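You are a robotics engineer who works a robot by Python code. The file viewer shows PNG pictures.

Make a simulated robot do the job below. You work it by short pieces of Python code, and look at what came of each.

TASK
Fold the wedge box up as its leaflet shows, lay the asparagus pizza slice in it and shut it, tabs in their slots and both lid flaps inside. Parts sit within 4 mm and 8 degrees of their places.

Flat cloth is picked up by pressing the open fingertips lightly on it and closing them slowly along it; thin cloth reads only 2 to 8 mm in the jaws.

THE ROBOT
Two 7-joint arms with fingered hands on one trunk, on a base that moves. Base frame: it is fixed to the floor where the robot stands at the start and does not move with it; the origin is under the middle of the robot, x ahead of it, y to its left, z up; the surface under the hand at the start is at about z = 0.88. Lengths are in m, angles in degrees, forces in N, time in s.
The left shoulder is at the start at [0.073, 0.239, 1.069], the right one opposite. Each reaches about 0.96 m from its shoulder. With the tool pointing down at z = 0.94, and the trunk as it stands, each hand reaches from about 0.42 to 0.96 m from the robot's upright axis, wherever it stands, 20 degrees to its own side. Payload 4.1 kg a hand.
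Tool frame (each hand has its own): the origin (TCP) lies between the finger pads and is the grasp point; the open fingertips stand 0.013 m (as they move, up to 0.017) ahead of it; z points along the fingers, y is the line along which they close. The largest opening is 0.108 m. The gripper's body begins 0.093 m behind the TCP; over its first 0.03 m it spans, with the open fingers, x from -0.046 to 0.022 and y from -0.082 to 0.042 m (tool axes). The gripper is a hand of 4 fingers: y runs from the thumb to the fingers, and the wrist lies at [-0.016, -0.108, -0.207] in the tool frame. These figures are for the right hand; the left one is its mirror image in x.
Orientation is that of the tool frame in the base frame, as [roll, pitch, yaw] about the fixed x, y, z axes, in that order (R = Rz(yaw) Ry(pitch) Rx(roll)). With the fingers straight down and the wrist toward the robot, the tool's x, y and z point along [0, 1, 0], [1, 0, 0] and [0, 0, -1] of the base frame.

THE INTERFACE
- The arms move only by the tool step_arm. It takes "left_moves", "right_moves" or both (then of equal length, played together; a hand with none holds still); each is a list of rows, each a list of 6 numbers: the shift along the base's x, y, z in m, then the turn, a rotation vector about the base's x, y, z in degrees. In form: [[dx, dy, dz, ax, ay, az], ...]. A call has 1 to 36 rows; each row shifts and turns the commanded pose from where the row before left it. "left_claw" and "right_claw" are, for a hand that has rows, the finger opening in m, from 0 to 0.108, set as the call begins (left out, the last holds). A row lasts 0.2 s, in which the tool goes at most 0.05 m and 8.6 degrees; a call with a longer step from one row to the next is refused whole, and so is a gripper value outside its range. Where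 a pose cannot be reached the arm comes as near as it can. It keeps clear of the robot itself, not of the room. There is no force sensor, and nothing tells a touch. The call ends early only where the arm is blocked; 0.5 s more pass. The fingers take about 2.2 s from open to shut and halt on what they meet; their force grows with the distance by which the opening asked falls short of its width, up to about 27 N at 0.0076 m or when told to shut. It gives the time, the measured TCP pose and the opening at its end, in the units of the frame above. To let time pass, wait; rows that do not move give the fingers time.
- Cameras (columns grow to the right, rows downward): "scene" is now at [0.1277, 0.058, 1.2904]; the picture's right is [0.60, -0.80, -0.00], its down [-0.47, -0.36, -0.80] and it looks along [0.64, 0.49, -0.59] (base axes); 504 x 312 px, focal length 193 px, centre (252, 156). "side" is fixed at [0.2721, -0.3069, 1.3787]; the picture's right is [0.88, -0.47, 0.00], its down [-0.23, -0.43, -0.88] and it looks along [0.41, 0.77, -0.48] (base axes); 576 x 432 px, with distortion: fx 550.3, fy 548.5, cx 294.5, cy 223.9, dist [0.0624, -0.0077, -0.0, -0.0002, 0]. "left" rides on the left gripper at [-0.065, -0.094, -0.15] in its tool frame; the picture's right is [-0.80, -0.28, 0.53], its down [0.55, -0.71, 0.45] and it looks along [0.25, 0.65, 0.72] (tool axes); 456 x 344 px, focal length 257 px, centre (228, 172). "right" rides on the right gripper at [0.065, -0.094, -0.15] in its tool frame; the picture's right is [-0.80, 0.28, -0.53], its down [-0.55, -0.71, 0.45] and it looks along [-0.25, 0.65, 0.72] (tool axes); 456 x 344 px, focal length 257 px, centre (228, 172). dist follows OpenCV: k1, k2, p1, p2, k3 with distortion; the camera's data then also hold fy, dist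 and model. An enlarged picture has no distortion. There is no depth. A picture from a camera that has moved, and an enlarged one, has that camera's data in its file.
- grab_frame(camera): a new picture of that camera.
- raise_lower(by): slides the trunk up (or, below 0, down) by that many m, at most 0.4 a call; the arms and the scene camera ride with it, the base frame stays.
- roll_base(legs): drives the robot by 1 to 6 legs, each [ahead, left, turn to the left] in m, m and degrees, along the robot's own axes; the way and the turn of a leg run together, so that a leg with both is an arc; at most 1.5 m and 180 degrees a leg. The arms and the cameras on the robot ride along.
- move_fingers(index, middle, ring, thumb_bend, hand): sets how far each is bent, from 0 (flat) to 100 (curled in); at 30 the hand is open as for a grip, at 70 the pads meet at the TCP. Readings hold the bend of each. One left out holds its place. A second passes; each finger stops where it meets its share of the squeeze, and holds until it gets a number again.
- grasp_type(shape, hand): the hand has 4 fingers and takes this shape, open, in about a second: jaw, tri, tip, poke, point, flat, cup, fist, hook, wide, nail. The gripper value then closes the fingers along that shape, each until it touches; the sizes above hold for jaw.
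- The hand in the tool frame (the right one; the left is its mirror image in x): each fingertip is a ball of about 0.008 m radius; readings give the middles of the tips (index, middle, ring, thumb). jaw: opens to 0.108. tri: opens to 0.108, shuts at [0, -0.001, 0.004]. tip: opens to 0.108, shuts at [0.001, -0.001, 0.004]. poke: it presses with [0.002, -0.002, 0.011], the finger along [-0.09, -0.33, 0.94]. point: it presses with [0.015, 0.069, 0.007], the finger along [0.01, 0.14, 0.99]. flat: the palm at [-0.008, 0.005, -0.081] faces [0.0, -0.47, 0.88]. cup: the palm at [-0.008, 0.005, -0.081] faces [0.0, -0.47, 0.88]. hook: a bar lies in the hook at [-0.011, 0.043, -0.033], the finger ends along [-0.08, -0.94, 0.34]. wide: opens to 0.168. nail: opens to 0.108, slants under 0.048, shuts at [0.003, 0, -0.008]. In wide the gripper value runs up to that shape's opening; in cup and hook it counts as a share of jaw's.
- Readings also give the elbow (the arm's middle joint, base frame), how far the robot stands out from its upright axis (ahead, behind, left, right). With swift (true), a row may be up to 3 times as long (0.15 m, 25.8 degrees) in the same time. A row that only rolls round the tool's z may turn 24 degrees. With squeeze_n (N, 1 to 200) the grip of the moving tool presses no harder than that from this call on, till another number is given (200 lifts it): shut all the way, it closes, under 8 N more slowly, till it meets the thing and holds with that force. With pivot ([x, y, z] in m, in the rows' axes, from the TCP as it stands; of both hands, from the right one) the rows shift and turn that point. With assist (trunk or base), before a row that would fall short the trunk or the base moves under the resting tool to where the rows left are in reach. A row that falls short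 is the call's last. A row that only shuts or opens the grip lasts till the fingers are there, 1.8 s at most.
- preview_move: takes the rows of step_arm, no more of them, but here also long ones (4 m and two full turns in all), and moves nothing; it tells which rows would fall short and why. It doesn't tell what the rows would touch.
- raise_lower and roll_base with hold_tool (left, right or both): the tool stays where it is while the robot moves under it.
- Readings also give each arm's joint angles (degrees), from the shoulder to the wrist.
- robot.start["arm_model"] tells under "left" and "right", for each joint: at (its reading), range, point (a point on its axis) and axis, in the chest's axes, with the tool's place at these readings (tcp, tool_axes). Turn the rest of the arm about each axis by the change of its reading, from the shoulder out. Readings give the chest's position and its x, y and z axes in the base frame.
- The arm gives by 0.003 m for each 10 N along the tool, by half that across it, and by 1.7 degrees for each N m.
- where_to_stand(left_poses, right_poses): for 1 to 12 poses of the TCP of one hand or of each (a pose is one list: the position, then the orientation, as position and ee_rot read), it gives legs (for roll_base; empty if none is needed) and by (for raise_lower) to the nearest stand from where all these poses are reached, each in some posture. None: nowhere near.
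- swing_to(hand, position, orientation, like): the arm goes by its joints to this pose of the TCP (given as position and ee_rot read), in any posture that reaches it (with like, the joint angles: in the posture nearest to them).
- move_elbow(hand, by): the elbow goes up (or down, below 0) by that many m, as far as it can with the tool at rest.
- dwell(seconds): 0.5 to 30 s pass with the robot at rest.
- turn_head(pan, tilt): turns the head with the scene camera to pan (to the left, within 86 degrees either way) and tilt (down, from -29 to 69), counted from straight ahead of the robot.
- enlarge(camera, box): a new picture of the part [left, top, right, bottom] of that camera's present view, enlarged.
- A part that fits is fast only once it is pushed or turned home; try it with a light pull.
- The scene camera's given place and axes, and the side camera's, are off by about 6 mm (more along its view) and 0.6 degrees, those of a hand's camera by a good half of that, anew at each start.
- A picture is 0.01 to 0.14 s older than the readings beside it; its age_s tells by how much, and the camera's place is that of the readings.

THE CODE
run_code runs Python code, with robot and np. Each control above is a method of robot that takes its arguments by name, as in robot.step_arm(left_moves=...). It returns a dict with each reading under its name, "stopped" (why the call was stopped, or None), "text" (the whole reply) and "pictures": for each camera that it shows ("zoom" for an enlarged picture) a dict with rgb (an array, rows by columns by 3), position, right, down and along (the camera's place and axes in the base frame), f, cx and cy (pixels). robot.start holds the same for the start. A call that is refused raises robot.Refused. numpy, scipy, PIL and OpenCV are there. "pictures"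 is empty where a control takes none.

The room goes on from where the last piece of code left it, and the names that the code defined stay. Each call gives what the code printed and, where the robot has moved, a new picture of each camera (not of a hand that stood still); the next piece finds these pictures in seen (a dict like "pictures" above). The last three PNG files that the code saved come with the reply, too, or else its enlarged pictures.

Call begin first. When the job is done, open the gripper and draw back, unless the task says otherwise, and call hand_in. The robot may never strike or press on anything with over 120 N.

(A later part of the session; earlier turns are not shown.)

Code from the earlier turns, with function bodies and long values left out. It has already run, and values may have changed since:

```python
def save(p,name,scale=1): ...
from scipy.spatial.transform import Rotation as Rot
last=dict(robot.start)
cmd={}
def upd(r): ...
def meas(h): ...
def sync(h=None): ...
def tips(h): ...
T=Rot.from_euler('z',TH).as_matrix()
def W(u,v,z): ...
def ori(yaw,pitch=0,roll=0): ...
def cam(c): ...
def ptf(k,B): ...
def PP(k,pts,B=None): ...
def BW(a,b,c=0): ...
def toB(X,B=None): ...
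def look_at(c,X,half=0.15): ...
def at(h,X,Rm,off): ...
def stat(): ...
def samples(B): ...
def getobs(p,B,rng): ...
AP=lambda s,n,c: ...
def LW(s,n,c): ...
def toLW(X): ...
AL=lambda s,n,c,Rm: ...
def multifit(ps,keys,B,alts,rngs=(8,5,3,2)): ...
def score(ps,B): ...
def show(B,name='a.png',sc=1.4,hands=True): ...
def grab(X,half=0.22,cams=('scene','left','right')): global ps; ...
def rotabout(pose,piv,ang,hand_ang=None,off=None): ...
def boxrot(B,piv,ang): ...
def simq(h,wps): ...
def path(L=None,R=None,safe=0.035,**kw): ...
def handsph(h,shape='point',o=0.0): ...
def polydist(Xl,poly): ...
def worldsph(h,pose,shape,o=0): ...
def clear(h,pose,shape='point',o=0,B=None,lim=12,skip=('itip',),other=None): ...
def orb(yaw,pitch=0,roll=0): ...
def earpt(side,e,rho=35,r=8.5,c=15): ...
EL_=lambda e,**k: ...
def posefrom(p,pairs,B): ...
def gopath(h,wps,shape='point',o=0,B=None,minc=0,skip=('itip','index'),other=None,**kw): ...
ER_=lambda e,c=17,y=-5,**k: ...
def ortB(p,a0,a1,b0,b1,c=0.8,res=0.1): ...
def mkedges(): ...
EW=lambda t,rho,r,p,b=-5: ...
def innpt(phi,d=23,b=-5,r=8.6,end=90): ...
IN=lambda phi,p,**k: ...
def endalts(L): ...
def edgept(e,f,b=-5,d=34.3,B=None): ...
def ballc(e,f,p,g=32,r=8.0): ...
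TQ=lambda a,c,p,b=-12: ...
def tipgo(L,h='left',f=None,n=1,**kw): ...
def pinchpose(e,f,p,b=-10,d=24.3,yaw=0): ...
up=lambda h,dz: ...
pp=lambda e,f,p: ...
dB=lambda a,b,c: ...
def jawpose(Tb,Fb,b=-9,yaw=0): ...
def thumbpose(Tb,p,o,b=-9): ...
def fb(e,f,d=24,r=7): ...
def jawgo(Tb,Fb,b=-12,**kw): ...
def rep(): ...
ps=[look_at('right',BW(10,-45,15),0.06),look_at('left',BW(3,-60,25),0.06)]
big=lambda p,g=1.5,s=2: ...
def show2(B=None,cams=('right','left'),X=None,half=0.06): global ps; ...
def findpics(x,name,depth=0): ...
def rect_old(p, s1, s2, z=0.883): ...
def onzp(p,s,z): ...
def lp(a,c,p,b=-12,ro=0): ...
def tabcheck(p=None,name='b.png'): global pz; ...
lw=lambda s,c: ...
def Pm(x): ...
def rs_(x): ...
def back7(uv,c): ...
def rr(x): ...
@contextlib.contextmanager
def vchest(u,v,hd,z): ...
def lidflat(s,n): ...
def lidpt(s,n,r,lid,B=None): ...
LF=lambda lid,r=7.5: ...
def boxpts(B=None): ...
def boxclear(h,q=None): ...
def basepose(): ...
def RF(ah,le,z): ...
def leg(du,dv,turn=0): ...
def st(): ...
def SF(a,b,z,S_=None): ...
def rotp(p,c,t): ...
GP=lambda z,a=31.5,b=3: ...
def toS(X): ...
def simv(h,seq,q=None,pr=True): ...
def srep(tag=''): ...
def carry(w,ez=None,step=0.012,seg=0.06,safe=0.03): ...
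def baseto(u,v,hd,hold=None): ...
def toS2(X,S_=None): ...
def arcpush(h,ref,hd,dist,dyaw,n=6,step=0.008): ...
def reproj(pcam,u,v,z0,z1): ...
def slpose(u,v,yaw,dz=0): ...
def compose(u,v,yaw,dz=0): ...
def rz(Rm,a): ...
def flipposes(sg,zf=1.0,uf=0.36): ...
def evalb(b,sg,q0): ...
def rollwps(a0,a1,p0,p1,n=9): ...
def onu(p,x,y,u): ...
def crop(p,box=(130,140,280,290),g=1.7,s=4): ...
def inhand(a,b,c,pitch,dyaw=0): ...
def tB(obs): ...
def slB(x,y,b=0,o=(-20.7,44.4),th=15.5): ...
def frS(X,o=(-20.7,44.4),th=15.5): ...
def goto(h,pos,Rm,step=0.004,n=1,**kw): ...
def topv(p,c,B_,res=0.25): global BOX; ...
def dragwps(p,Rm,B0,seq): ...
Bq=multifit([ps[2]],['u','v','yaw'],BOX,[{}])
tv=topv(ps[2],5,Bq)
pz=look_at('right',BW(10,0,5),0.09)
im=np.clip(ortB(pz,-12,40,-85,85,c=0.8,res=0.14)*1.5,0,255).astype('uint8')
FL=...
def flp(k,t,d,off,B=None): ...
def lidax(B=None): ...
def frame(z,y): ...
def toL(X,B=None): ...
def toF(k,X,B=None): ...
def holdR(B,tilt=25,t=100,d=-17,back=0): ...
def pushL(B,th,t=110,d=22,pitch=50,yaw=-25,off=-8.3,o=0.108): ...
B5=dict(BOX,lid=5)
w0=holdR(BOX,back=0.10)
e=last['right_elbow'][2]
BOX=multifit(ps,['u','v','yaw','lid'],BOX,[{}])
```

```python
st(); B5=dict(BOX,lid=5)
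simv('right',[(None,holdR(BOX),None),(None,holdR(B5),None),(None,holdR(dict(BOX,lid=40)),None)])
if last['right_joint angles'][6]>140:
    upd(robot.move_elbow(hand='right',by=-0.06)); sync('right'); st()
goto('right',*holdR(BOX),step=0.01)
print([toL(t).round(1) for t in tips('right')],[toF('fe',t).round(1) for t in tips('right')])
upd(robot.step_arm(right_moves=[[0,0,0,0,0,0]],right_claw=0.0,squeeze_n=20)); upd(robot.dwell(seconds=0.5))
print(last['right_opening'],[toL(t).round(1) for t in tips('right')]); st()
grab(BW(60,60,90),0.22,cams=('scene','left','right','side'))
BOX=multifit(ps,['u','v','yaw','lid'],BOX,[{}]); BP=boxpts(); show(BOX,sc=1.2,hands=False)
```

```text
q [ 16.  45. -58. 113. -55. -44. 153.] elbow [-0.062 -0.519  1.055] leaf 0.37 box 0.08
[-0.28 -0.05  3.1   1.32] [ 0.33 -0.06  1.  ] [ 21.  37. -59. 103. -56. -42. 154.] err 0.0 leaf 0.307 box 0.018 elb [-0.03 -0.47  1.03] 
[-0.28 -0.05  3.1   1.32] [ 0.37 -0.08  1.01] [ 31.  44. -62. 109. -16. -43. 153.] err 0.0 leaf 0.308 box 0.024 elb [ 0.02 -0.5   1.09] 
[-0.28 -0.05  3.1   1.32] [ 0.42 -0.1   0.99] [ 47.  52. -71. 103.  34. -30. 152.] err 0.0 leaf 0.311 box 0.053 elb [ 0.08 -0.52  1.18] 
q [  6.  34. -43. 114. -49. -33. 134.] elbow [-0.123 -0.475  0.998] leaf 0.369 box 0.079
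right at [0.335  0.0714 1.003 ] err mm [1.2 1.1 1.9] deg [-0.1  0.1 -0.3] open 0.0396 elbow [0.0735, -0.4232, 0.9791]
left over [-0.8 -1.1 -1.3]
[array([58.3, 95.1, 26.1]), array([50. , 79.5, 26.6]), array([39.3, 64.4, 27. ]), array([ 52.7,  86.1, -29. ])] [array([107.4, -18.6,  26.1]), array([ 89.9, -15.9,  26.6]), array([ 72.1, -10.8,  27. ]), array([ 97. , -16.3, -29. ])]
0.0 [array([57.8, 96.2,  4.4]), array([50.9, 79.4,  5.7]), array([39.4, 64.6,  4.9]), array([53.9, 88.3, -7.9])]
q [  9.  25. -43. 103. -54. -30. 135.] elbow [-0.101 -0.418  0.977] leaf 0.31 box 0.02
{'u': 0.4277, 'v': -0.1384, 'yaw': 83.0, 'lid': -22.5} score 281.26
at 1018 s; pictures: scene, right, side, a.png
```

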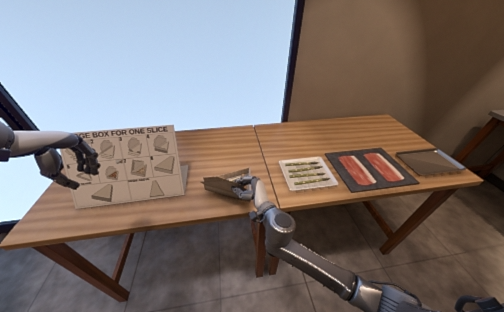

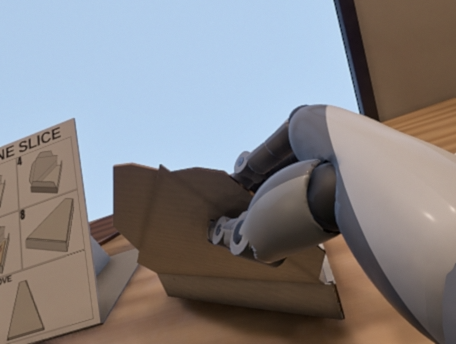

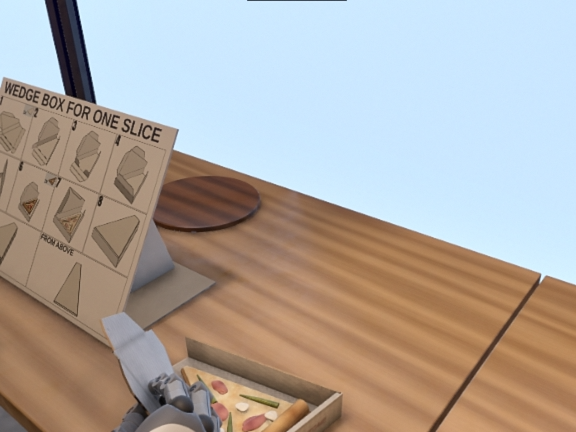

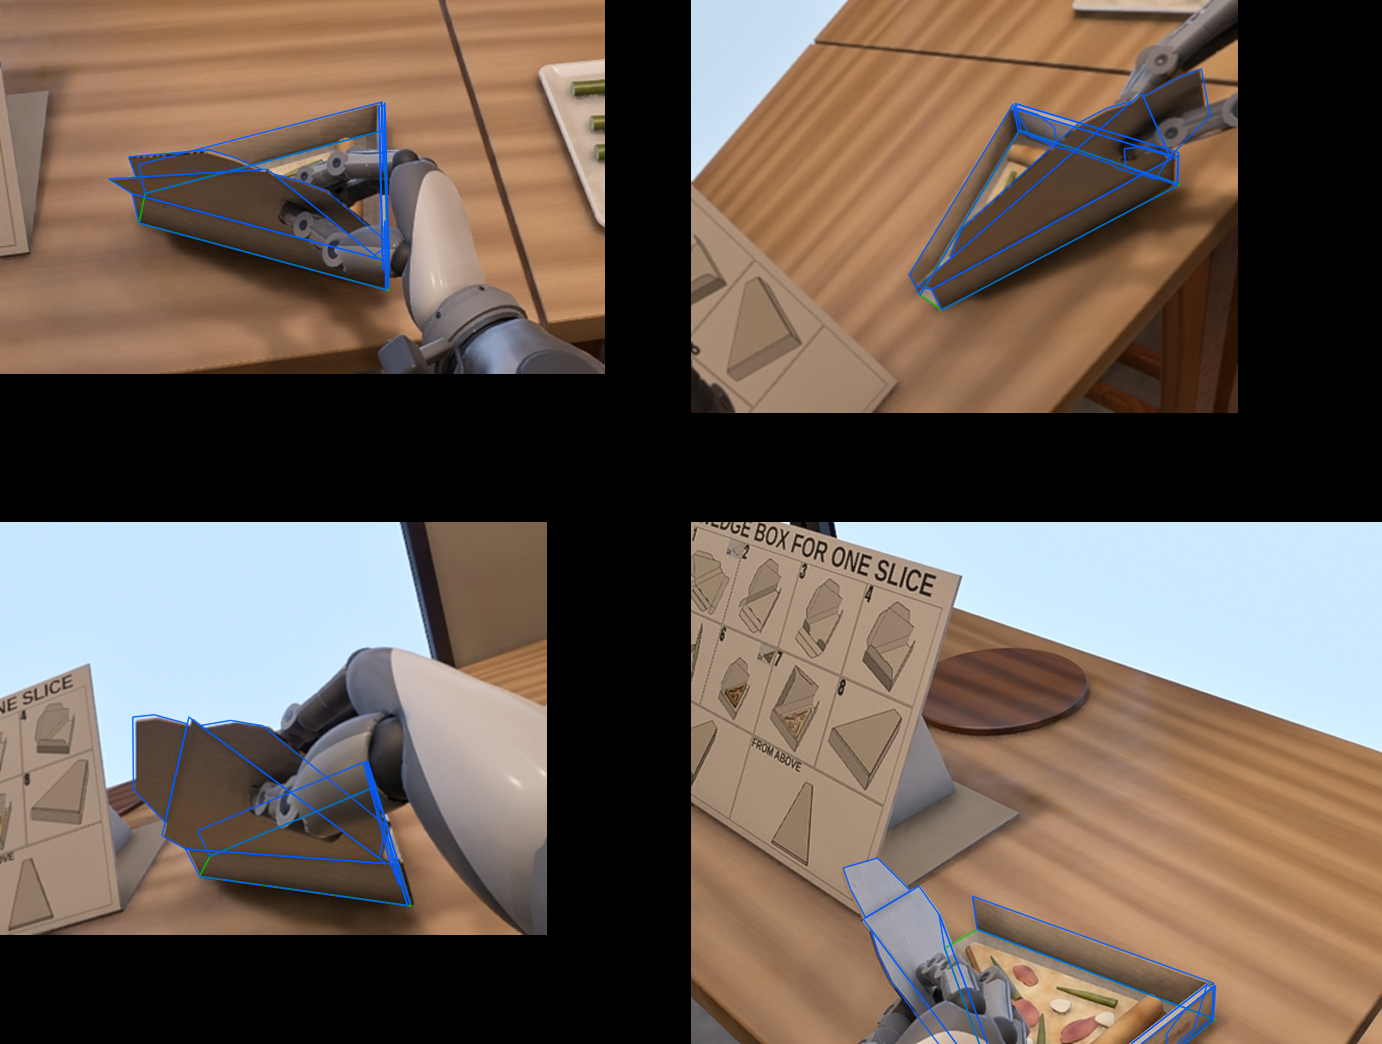

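```python
def hingerot(pose,dl,B=None):
    B=B or BOX; s,r,n=lidax(B); o=lidpt(0,36.4,0,B['lid'],B); Rh=Rot.from_rotvec(s*np.radians(dl)).as_matrix()
    return (o+Rh@(pose[0]-o),Rh@pose[1])
print(toL(hingerot(cmd['right'],27.5)[0],dict(BOX,lid=BOX['lid']+27.5)),toL(cmd['right'][0]))
g=(cmd['right'][0]-lidax()[1]*0.001,cmd['right'][1])
path(R=[hingerot(g,d) for d in(7,14,21,27.5)],step=0.006,astep=3); st()
BOX['lid']+=27.5
upd(robot.grasp_type(shape='tri',hand='left')); sync('left')
wl=[(W(0.30,0.16,1.17),ori(-40,15)),(pushL(BOX,0,off=-50)[0]+[0,0,0.02],ori(-25,50))]
simv('left',[(None,w,None) for w in wl]+[(None,pushL(BOX,th),None) for th in(0,98)])
grab(BW(60,60,90),0.22,cams=('scene','left','right','side'))
BOX=multifit(ps,['u','v','yaw','lid'],BOX,[{}]); BP=boxpts(); show(BOX,sc=1.2,hands=False)
```

```text
[50.6826 87.5602 -0.1144] [50.6871 87.5645 -0.0967]
right at [0.3741 0.0673 1.0076] err mm [0.5 0.6 2.7] deg [ 0.1 -0.1  0.1] open 0.0 elbow [0.1546, -0.4378, 1.0333]
q [ 21.  35. -48. 111. -11. -43. 133.] elbow [-0.027 -0.464  1.033] leaf 0.313 box 0.046
[-0.28 -0.05  3.1   1.32] [0.3  0.16 1.17] [ 34.  49. -18. 132.  59. -76.  19.] err 0.0 leaf 0.25 box 0.234 elb [-0.01  0.47  1.14] 
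[-0.28 -0.05  3.1   1.32] [0.34 0.05 1.01] [  4.  10. -26. 115.   4. -27.   7.] err 0.0 leaf 0.183 box 0.07 elb [-0.17  0.25  0.95] 
[-0.28 -0.05  3.1   1.32] [0.37 0.03 0.99] [  8.   7. -25. 106.   4. -22.   6.] err 0.0 leaf 0.147 box 0.028 elb [-0.14  0.23  0.95] 
[-0.28 -0.05  3.1   1.32] [0.4  0.01 0.97] [ 10.   3. -25.  99.   3. -20.   4.] err 0.0 leaf 0.135 box -0.007 elb [-0.12  0.21  0.95] 
{'u': 0.4279, 'v': -0.1377, 'yaw': 83.4, 'lid': 4.3} score 220.9
at 1022 s; pictures: scene, right, left, side, a.png
```

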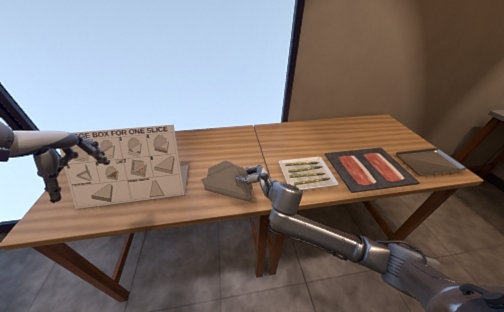

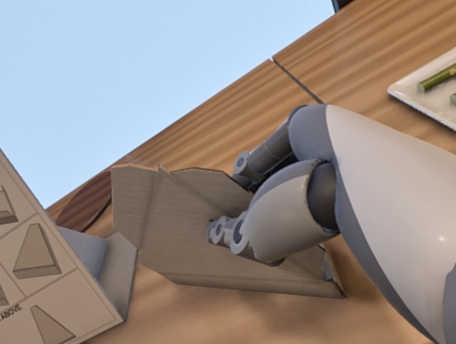

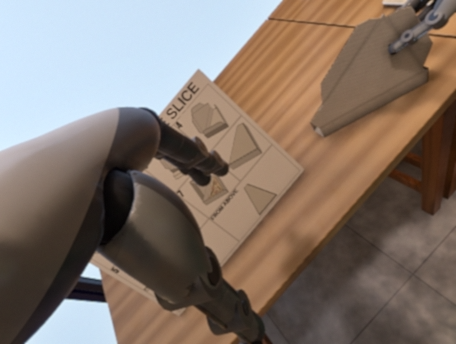

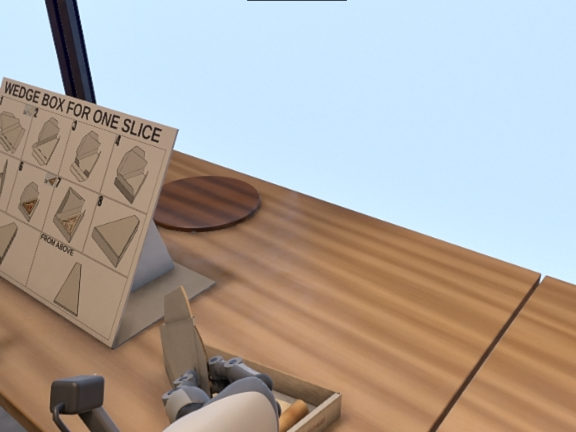

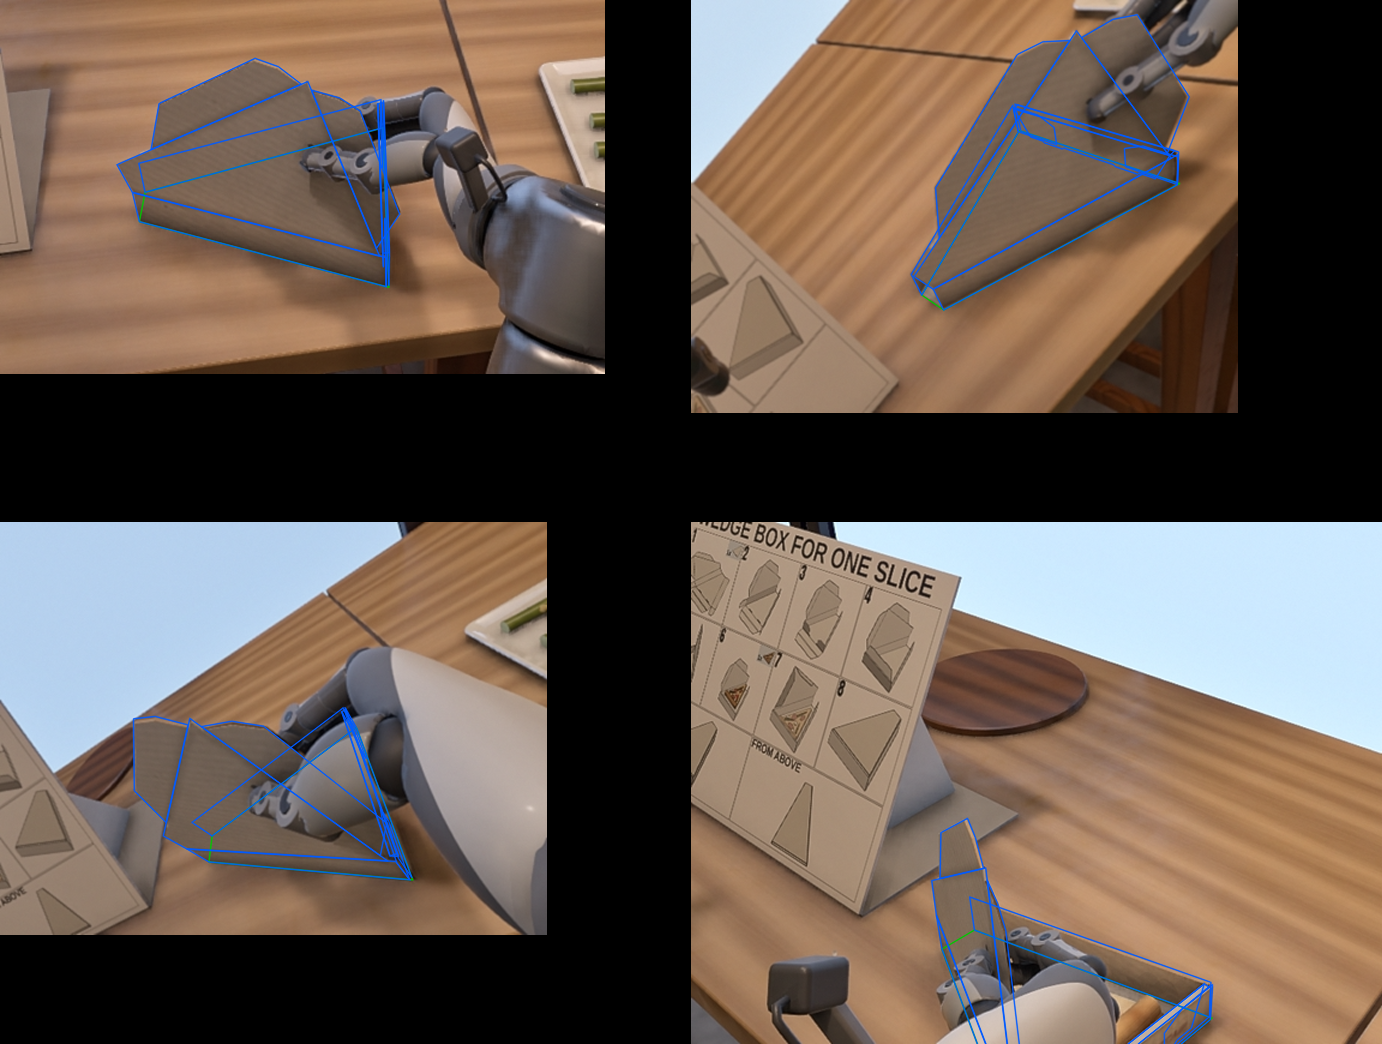

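```python
path(L=wl,step=0.03,astep=7); stat()
goto('left',*pushL(BOX,0,off=-16),step=0.012)
print(last['left_joint angles'],last['left_opening'])
p,Rm=meas('left'); print(((np.array(tips('left'))-p)@Rm).round(4))
print([toF('fs',t).round(1) for t in tips('left')]); stat()
grab(flp('fs',110,10,0),0.14,cams=('scene','left','right','side')); show(BOX,sc=1.2,hands=True)
```

```text
left at [0.2903 0.1797 1.0107] err mm [0.1 0.1 0.3] deg [0.2 0.3 0.2] open 0.1052 elbow [-0.253, 0.1719, 0.949]
leaf L/R 0.186 0.315 arms 0.182
left at [0.3234 0.1776 0.989 ] err mm [ 1.7 -0.1  1.3] deg [ 0.2 -0.1  0.1] open 0.1052 elbow [-0.2321, 0.1624, 0.9462]
left over [-0.4  0.3 -1.2]
[6.4, 8.9, -26.8, 107.9, 1.2, -22.1, 9.4] 0.1052
[[-0.0086  0.0584  0.0045]
 [ 0.0091  0.0617  0.0042]
 [ 0.0273 -0.0078 -0.0605]
 [ 0.0068 -0.0607  0.0018]]
[array([107.3,  19.4, -17.4]), array([ 95.1,  32.6, -16. ]), array([  70.9,   28.8, -109.5]), array([ 37.8, -46.2, -90.2])]
leaf L/R 0.158 0.315 arms 0.179
at 1027 s; pictures: scene, left, side, a.png
```

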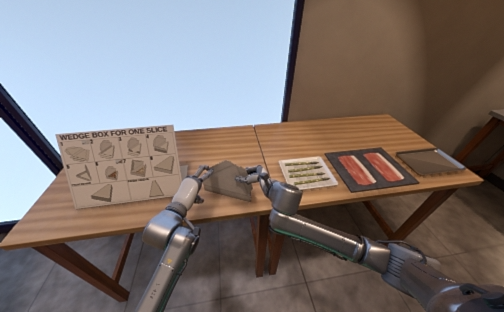

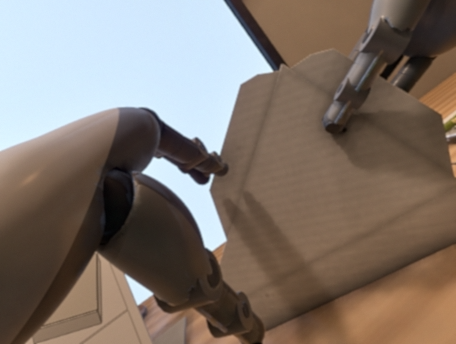

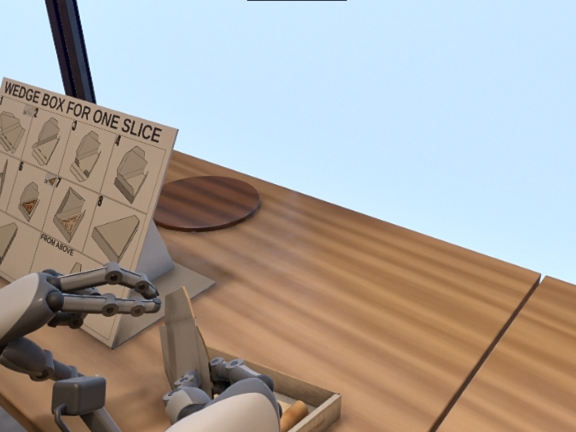

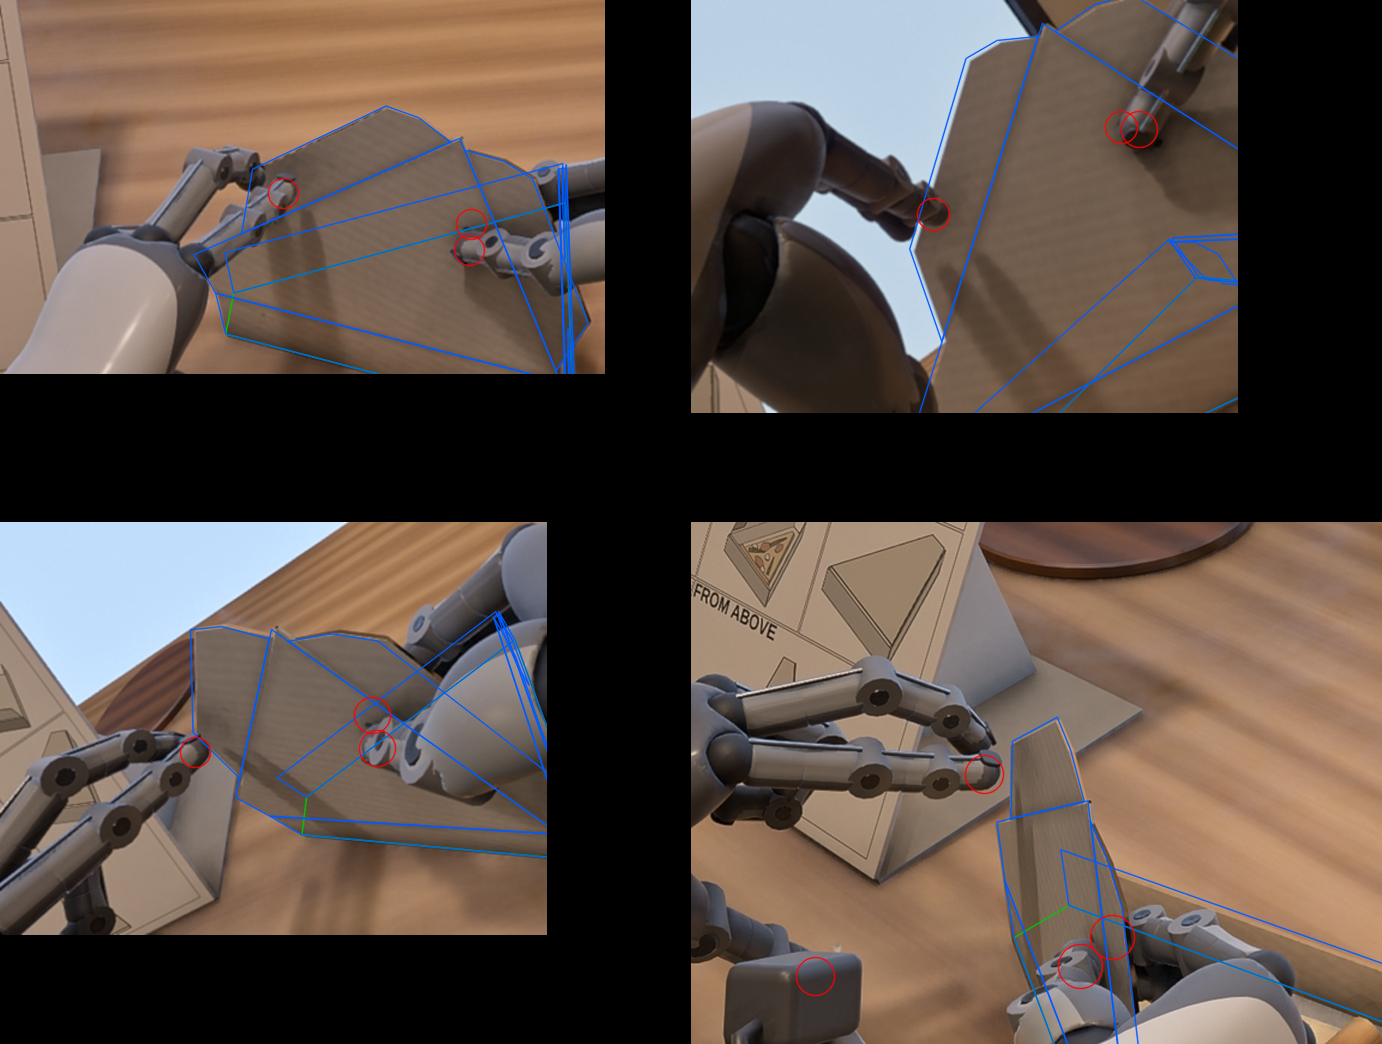

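```python
path(L=[pushL(BOX,0,off=-35)],step=0.012,quiet=True)
upd(robot.grasp_type(shape='tip',hand='left')); sync('left')
p,Rm=meas('left'); TL=((np.array(tips('left'))-p)@Rm); print(TL.round(4),last['left_opening'])
IOFF=TL[0].copy()
def pushL(B,th,t=110,d=22,pitch=45,yaw=-25,off=-8.3): return at('left',flp('fs',t,d,off,dict(B,fs=th)),ori(yaw,pitch),IOFF)
for th in(0,45,98): print(th,clear('left',pushL(BOX,th),'tip',0.108,dict(BOX,fs=th),skip=('itip',),lim=25,other=('right',cmd['right'],'jaw',0)))
goto('left',*pushL(BOX,0,off=-12),step=0.01)
EL=cmd['left'][0]-pushL(BOX,0,off=-12)[0]
sh=lambda w,E:(w[0]+E,w[1])
path(L=[sh(pushL(BOX,th),EL) for th in(0,15,30,45,60)],step=0.004)
print([toF('fs',t,dict(BOX,fs=50)).round(1) for t in tips('left')[:1]],[toL(t).round(1) for t in tips('right')])
grab(BW(80,60,100),0.17,cams=('scene','left','right','side'))
B=multifit(ps,['u','v','yaw','lid','fs'],dict(BOX,fs=45),[{},{'fs':30,'lid':8},{'fs':55}]); show(B,sc=1.2,hands=True)
```

```text
[[ 0.0008  0.0607  0.0026]
 [ 0.0088 -0.0044 -0.0459]
 [ 0.0273 -0.0078 -0.0605]
 [ 0.0068 -0.0607  0.0018]] 0.1035
0 {'fs': ('index', 13)}
45 {'lid': ('index', 17), 'fs': ('index', 12)}
98 {'lid': ('index', 2), 'fs': ('index', 2)}
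left at [0.3214 0.1679 0.9896] err mm [-1.5  0.2 -0.9] deg [ 0.   0.2 -0. ] open 0.1034 elbow [-0.2231, 0.1641, 0.9512]
left over [0.2 0.8 0.4]
left at [0.348  0.1639 0.9866] err mm [-2.8  0.1  0.1] deg [-0.  -0.2  0.2] open 0.1055 elbow [-0.2005, 0.1584, 0.9531]
[array([112.5,  25.3,  -6. ])] [array([56.1, 95.6,  8.1]), array([47.7, 77.8,  7.2]), array([36.2, 62.8,  4.4]), array([51.9, 87.7, -5.4])]
{'u': 0.423, 'v': -0.1381, 'yaw': 79.6, 'lid': 6.9, 'fs': 30.5} score 106.8
at 1033 s; pictures: scene, left, side, a.png
```

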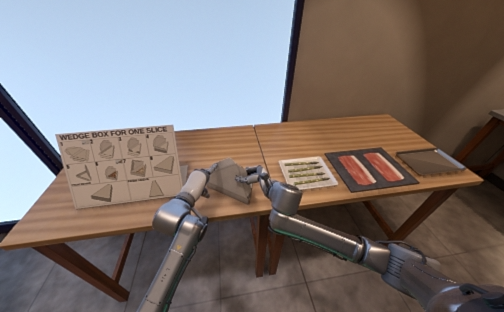

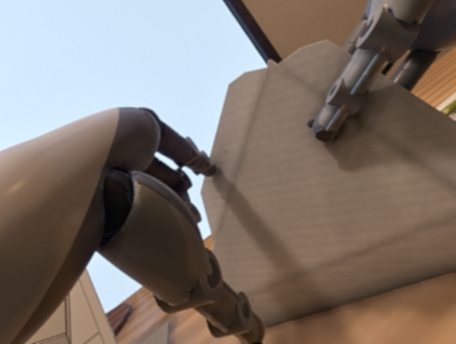

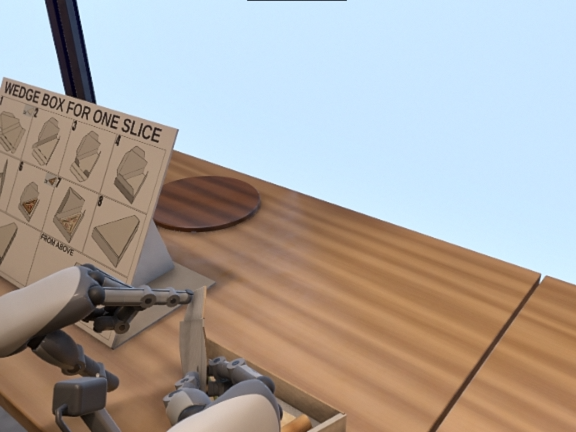

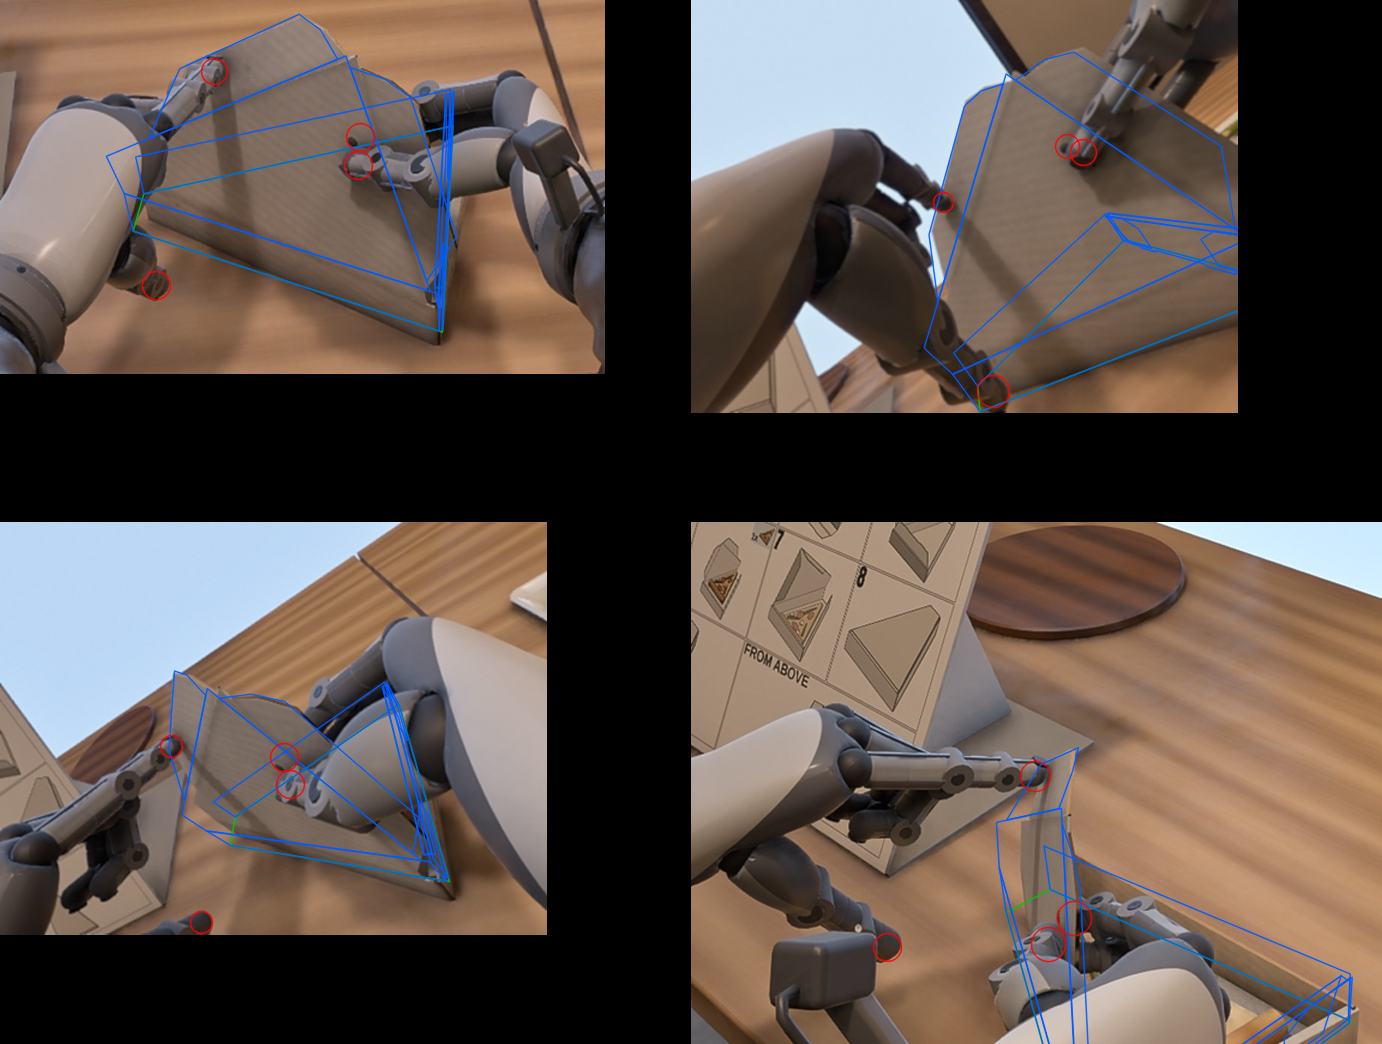

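```python
B=multifit(ps,['u','v','yaw','lid','fs'],dict(BOX,fs=5),[{'yaw':74,'u':0.42,'v':-0.147},{'yaw':70,'u':0.415,'v':-0.15,'lid':8},{'yaw':76,'u':0.418,'v':-0.145,'lid':10}]); show(B,sc=1.2,hands=False)
```

```text
{'u': 0.4065, 'v': -0.1427, 'yaw': 72.6, 'lid': 10.8, 'fs': 8.4} score 182.99
at 1033 s; pictures: a.png
```

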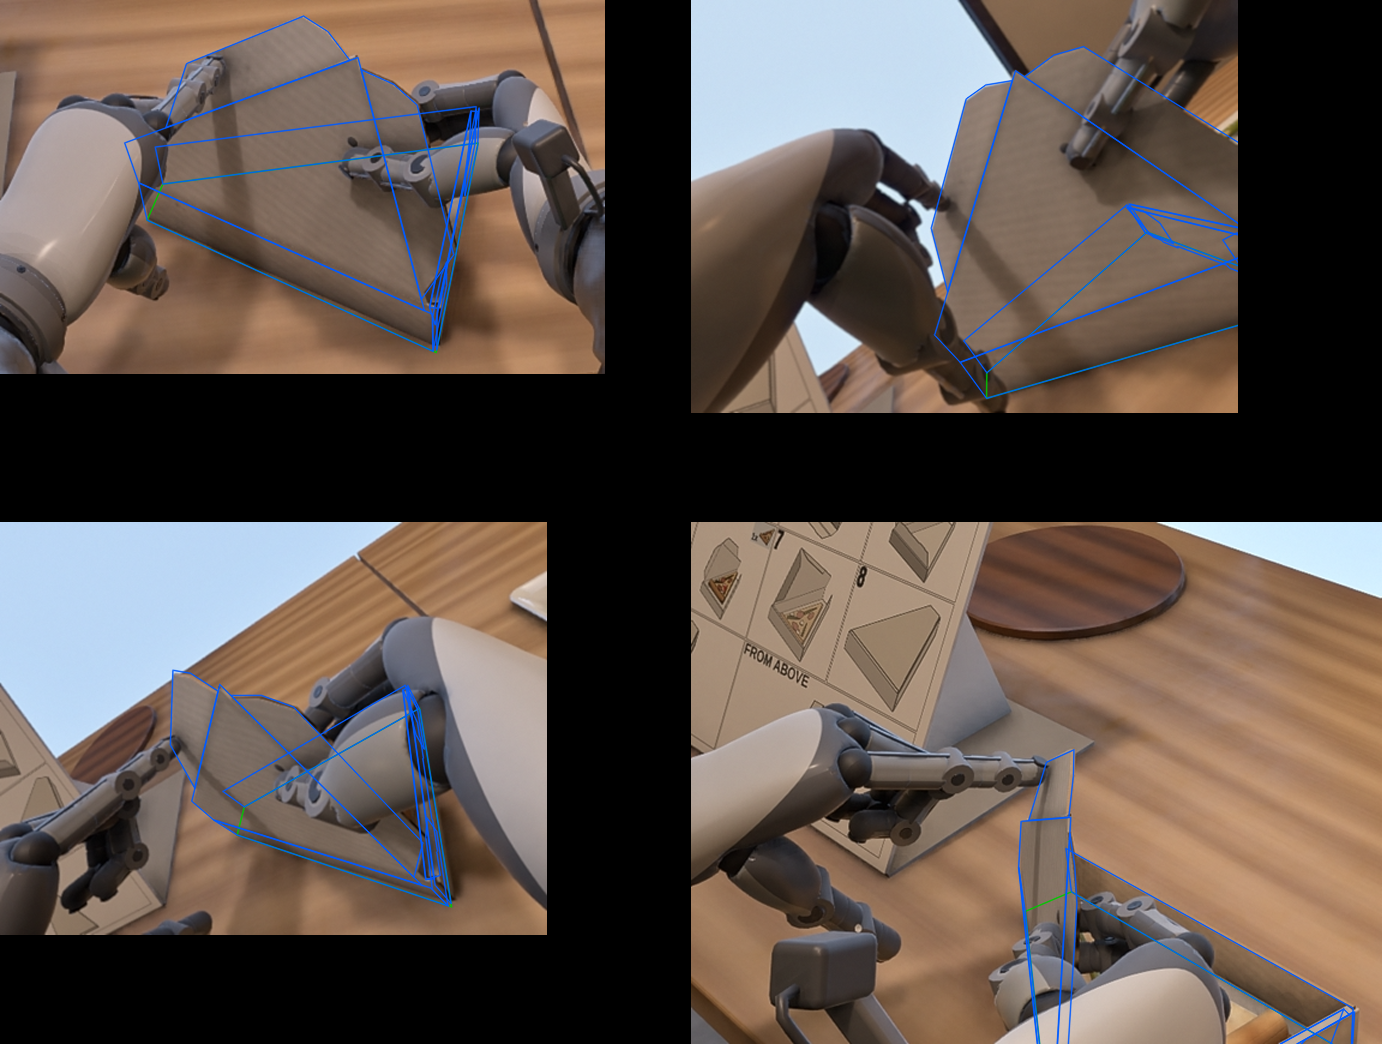

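```python
BOX=dict(B)
p,Rm=cmd['left']; n_=lidax()[2]
path(L=[(p-0.035*n_+[0,0,0.004],Rm)],step=0.006)
grab(BW(80,60,80),0.19,cams=('scene','left','right','side'))
BOX=multifit(ps,['u','v','yaw','lid','fs'],BOX,[{'fs':2},{'yaw':76,'u':0.413,'v':-0.141,'lid':8,'fs':2}]); BP=boxpts()
B=multifit(ps,['u','v','z','yaw','lid','fs','rx','ry'],BOX,[{}])
print([toL(t).round(1) for t in tips('right')], ((meas('right')[0]-cmd['right'][0])*1000).round(1))
show(B,sc=1.2,hands=False)
```

```text
left at [0.3145 0.1726 0.9971] err mm [-2.9  0.5  0.3] deg [ 0.   0.1 -0. ] open 0.1051 elbow [-0.2276, 0.1741, 0.9526]
{'u': 0.4077, 'v': -0.1441, 'yaw': 73.1, 'lid': 9.1, 'fs': 0.1} score 213.76
{'u': 0.4084, 'v': -0.1443, 'z': 0.8819, 'yaw': 73.3, 'lid': 8.5, 'fs': 1.3, 'rx': 0.4, 'ry': 0.2} score 214.71
[array([60.3, 98.1,  7.2]), array([52.3, 79.7, 10.1]), array([40.3, 64.8, 10.7]), array([54.2, 88.4, -3.9])] [-0.1 -1.6  1.9]
at 1034 s; pictures: scene, left, side, a.png
```

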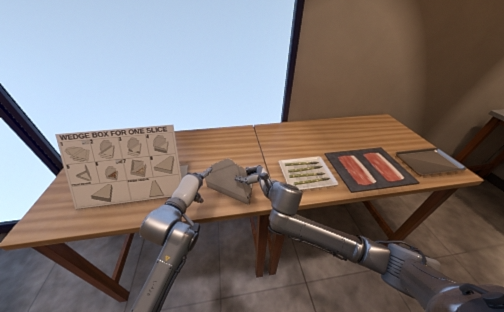

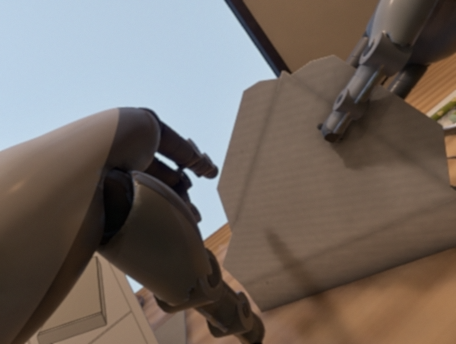

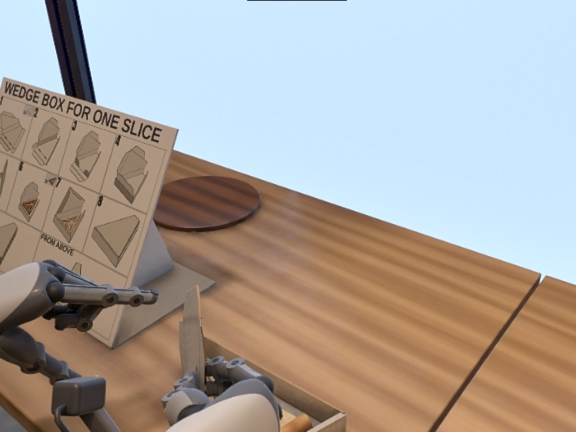

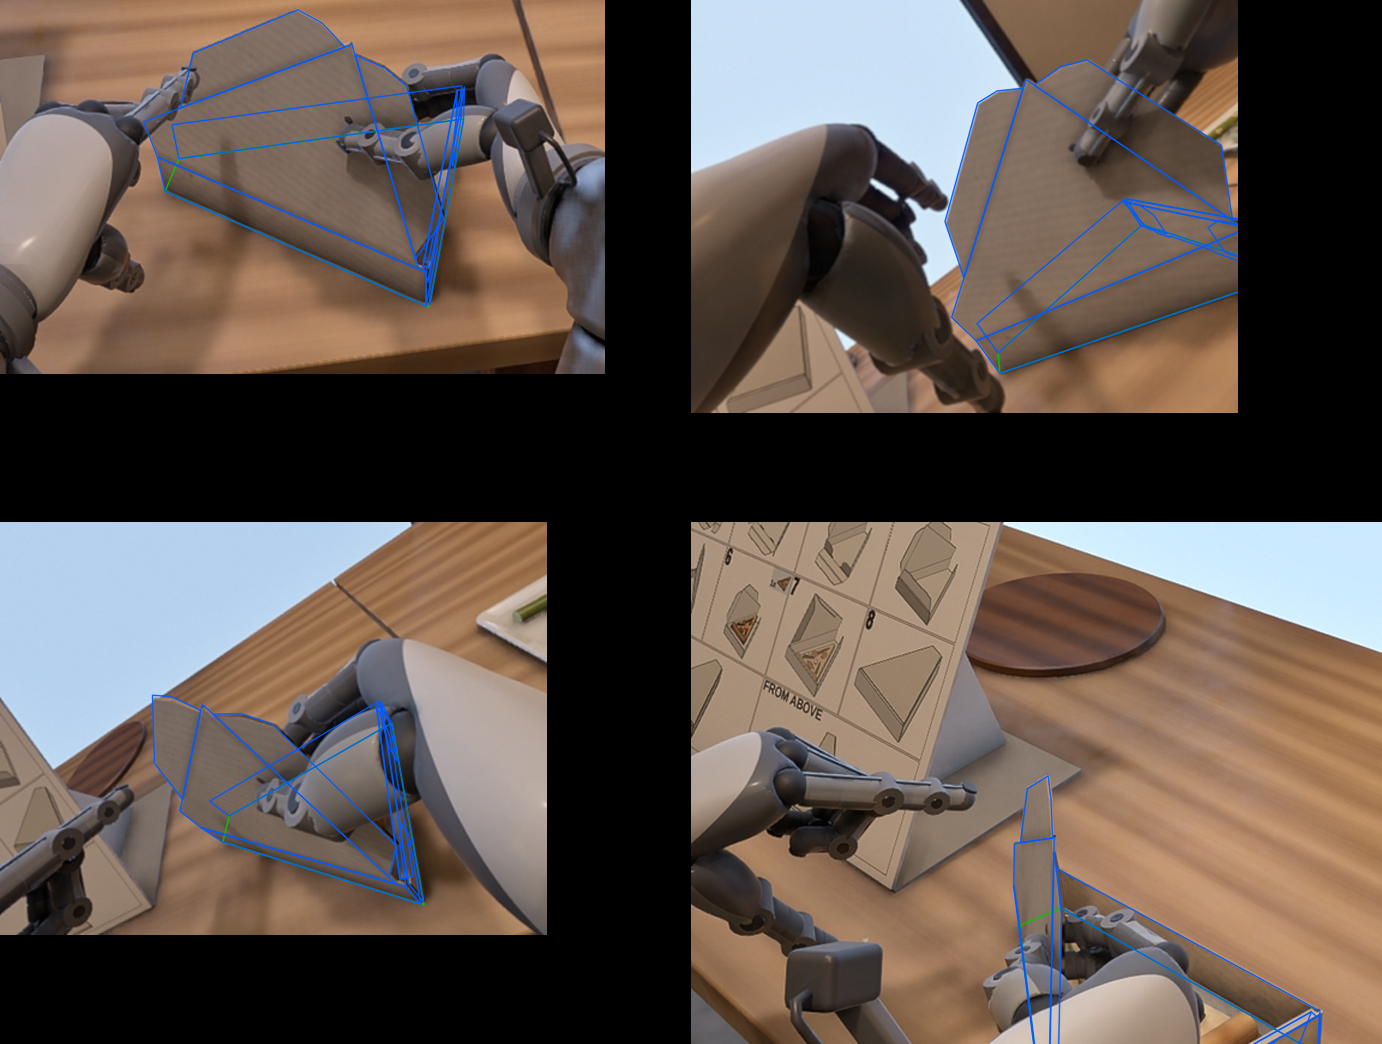

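```python
B=dict(BOX,lid=-18)
path(R=[holdR(dict(BOX,lid=l)) for l in(6,-2,-10,-18)],step=0.006,astep=3)
upd(robot.step_arm(right_moves=[[0,0,0,0,0,0]],right_claw=0.036)); upd(robot.dwell(seconds=0.5))
grab(BW(80,60,80),0.19,cams=('scene','left','right','side'))
BOX=multifit(ps,['u','v','yaw','lid'],dict(BOX,lid=-20,fs=0),[{},{'yaw':76,'u':0.413}]); BP=boxpts()
print([toL(t).round(1) for t in tips('right')]); st()
def holdR2(B,s0=72,r0=109,tilt=30,back=0):
    s,r,n=lidax(B); a=np.radians(tilt); Rm=frame(s*np.cos(a)-r*np.sin(a),n)
    return (lidpt(s0,36.4+r0,0,B['lid'],B)-Rm@[0,0,0.003+back],Rm)
B5=dict(BOX,lid=0)
for th in(0,50,98):
    print(th,'R',clear('right',holdR2(B5),'jaw',0,dict(B5,fs=th),skip=('itip','mtip','rtip','ttip'),lim=25))
    for yw in(-36,-55): print('  L',yw,clear('left',pushL(B5,th,t=180,d=23,pitch=40,yaw=yw),'tip',0.108,dict(B5,fs=th),skip=('itip',),lim=25,other=('right',holdR2(B5),'jaw',0)))
```

```text
right at [0.3301 0.075  1.006 ] err mm [ 0.8 -0.2  2.1] deg [ 0.2 -0.2 -0.2] open 0.0 elbow [0.0948, -0.4074, 0.985]
{'u': 0.4033, 'v': -0.1414, 'yaw': 72.5, 'lid': -16.1} score 56.94
[array([60.4, 96.6, 27.4]), array([50.9, 79.3, 28.5]), array([41.1, 66.5, 28.2]), array([ 53. ,  85.9, -24.1])]
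q [ 15.  25. -52. 106. -51. -52. 139.] elbow [-0.069 -0.41   0.983] leaf 0.305 box 0.02
0 R {'lid': ('index', 8), 'fs': ('index', 19), 'fe': ('index', 11)}
  L -36 {'fs': ('index', 12), 'hand': ('itip', 'itip', 30)}
  L -55 {'fs': ('index', 12), 'hand': ('itip', 'itip', 30)}
50 R {'lid': ('index', 8), 'fs': ('index', 19), 'fe': ('index', 11)}
  L -36 {'lid': ('index', 18), 'fs': ('index', 12), 'hand': ('itip', 'itip', 25)}
  L -55 {'lid': ('index', 21), 'fs': ('index', 14), 'hand': ('itip', 'itip', 25)}
98 R {'lid': ('index', 8), 'fs': ('index', 10), 'fe': ('index', 11)}
  L -36 {'lid': ('index', 5), 'fs': ('index', 4), 'fe': ('index', 16), 'hand': ('itip', 'index', 11)}
  L -55 {'lid': ('index', 9), 'fs': ('index', 6), 'fe': ('index', 23), 'hand': ('itip', 'index', 11)}
at 1042 s; pictures: scene, right, left, side, 2388_zoom.png, 2390_zoom.png, 2392_zoom.png
```

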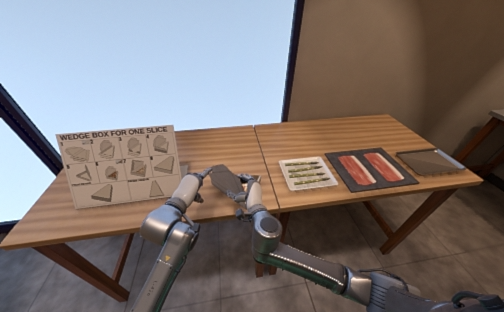

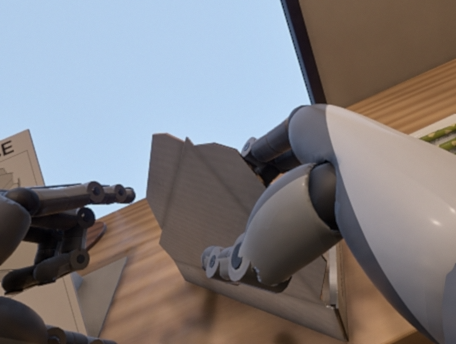

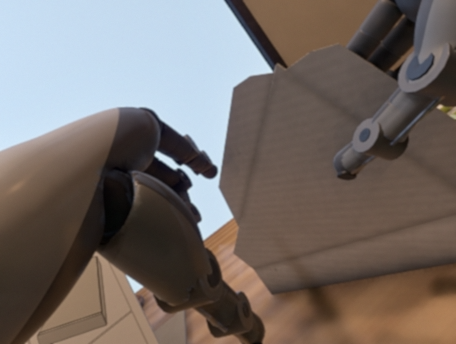

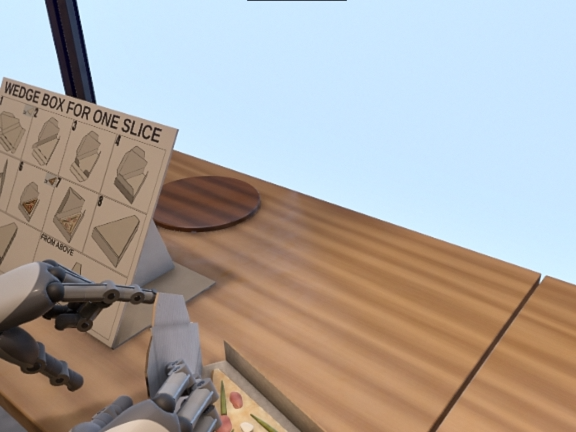

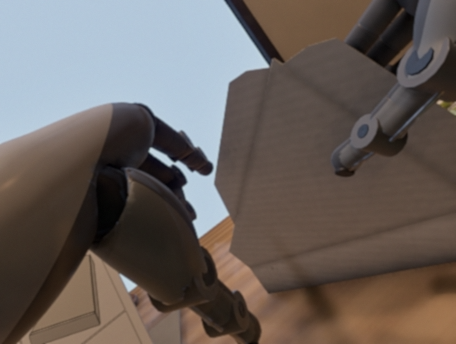

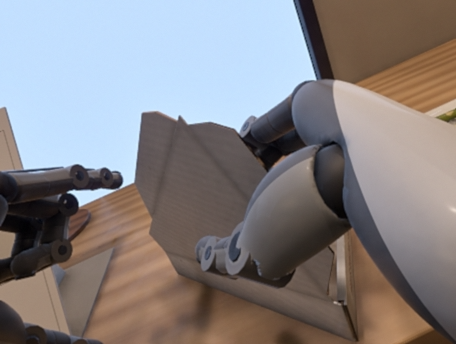

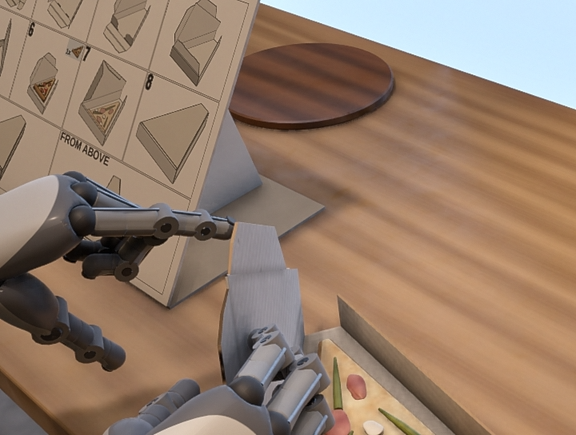

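```python
p,Rm=cmd['left']
path(L=[(p+T@[-0.06,0.06,0.03],Rm)],step=0.012)
grab(BW(80,40,70),0.21,cams=('scene','left','right','side'))
BOX=multifit(ps,['u','v','yaw','lid'],dict(BOX,lid=-12,fs=0),[{'yaw':62,'u':0.39,'v':-0.145},{'yaw':58,'u':0.385,'v':-0.15},{'yaw':66,'u':0.395,'v':-0.142},{'yaw':62,'u':0.395,'v':-0.15,'lid':-20},{'yaw':55,'u':0.38,'v':-0.15,'lid':-8}],rngs=(14,8,5,3,2)); BP=boxpts()
print([toL(t).round(1) for t in tips('right')]); show(BOX,sc=1.2,hands=False)
```

```text
left at [0.2382 0.205  1.0264] err mm [-0.6  0.9 -0.4] deg [ 0.  -0.  -0.1] open 0.0998 elbow [-0.2962, 0.2136, 0.9607]
{'u': 0.3788, 'v': -0.149, 'yaw': 60.0, 'lid': -2.5} score 242.06
[array([ 65.3, 100. ,   8.6]), array([57.3, 83.3, 15.5]), array([48.5, 70.7, 20.4]), array([ 47.9,  77.3, -36.3])]
at 1047 s; pictures: scene, left, side, a.png
```

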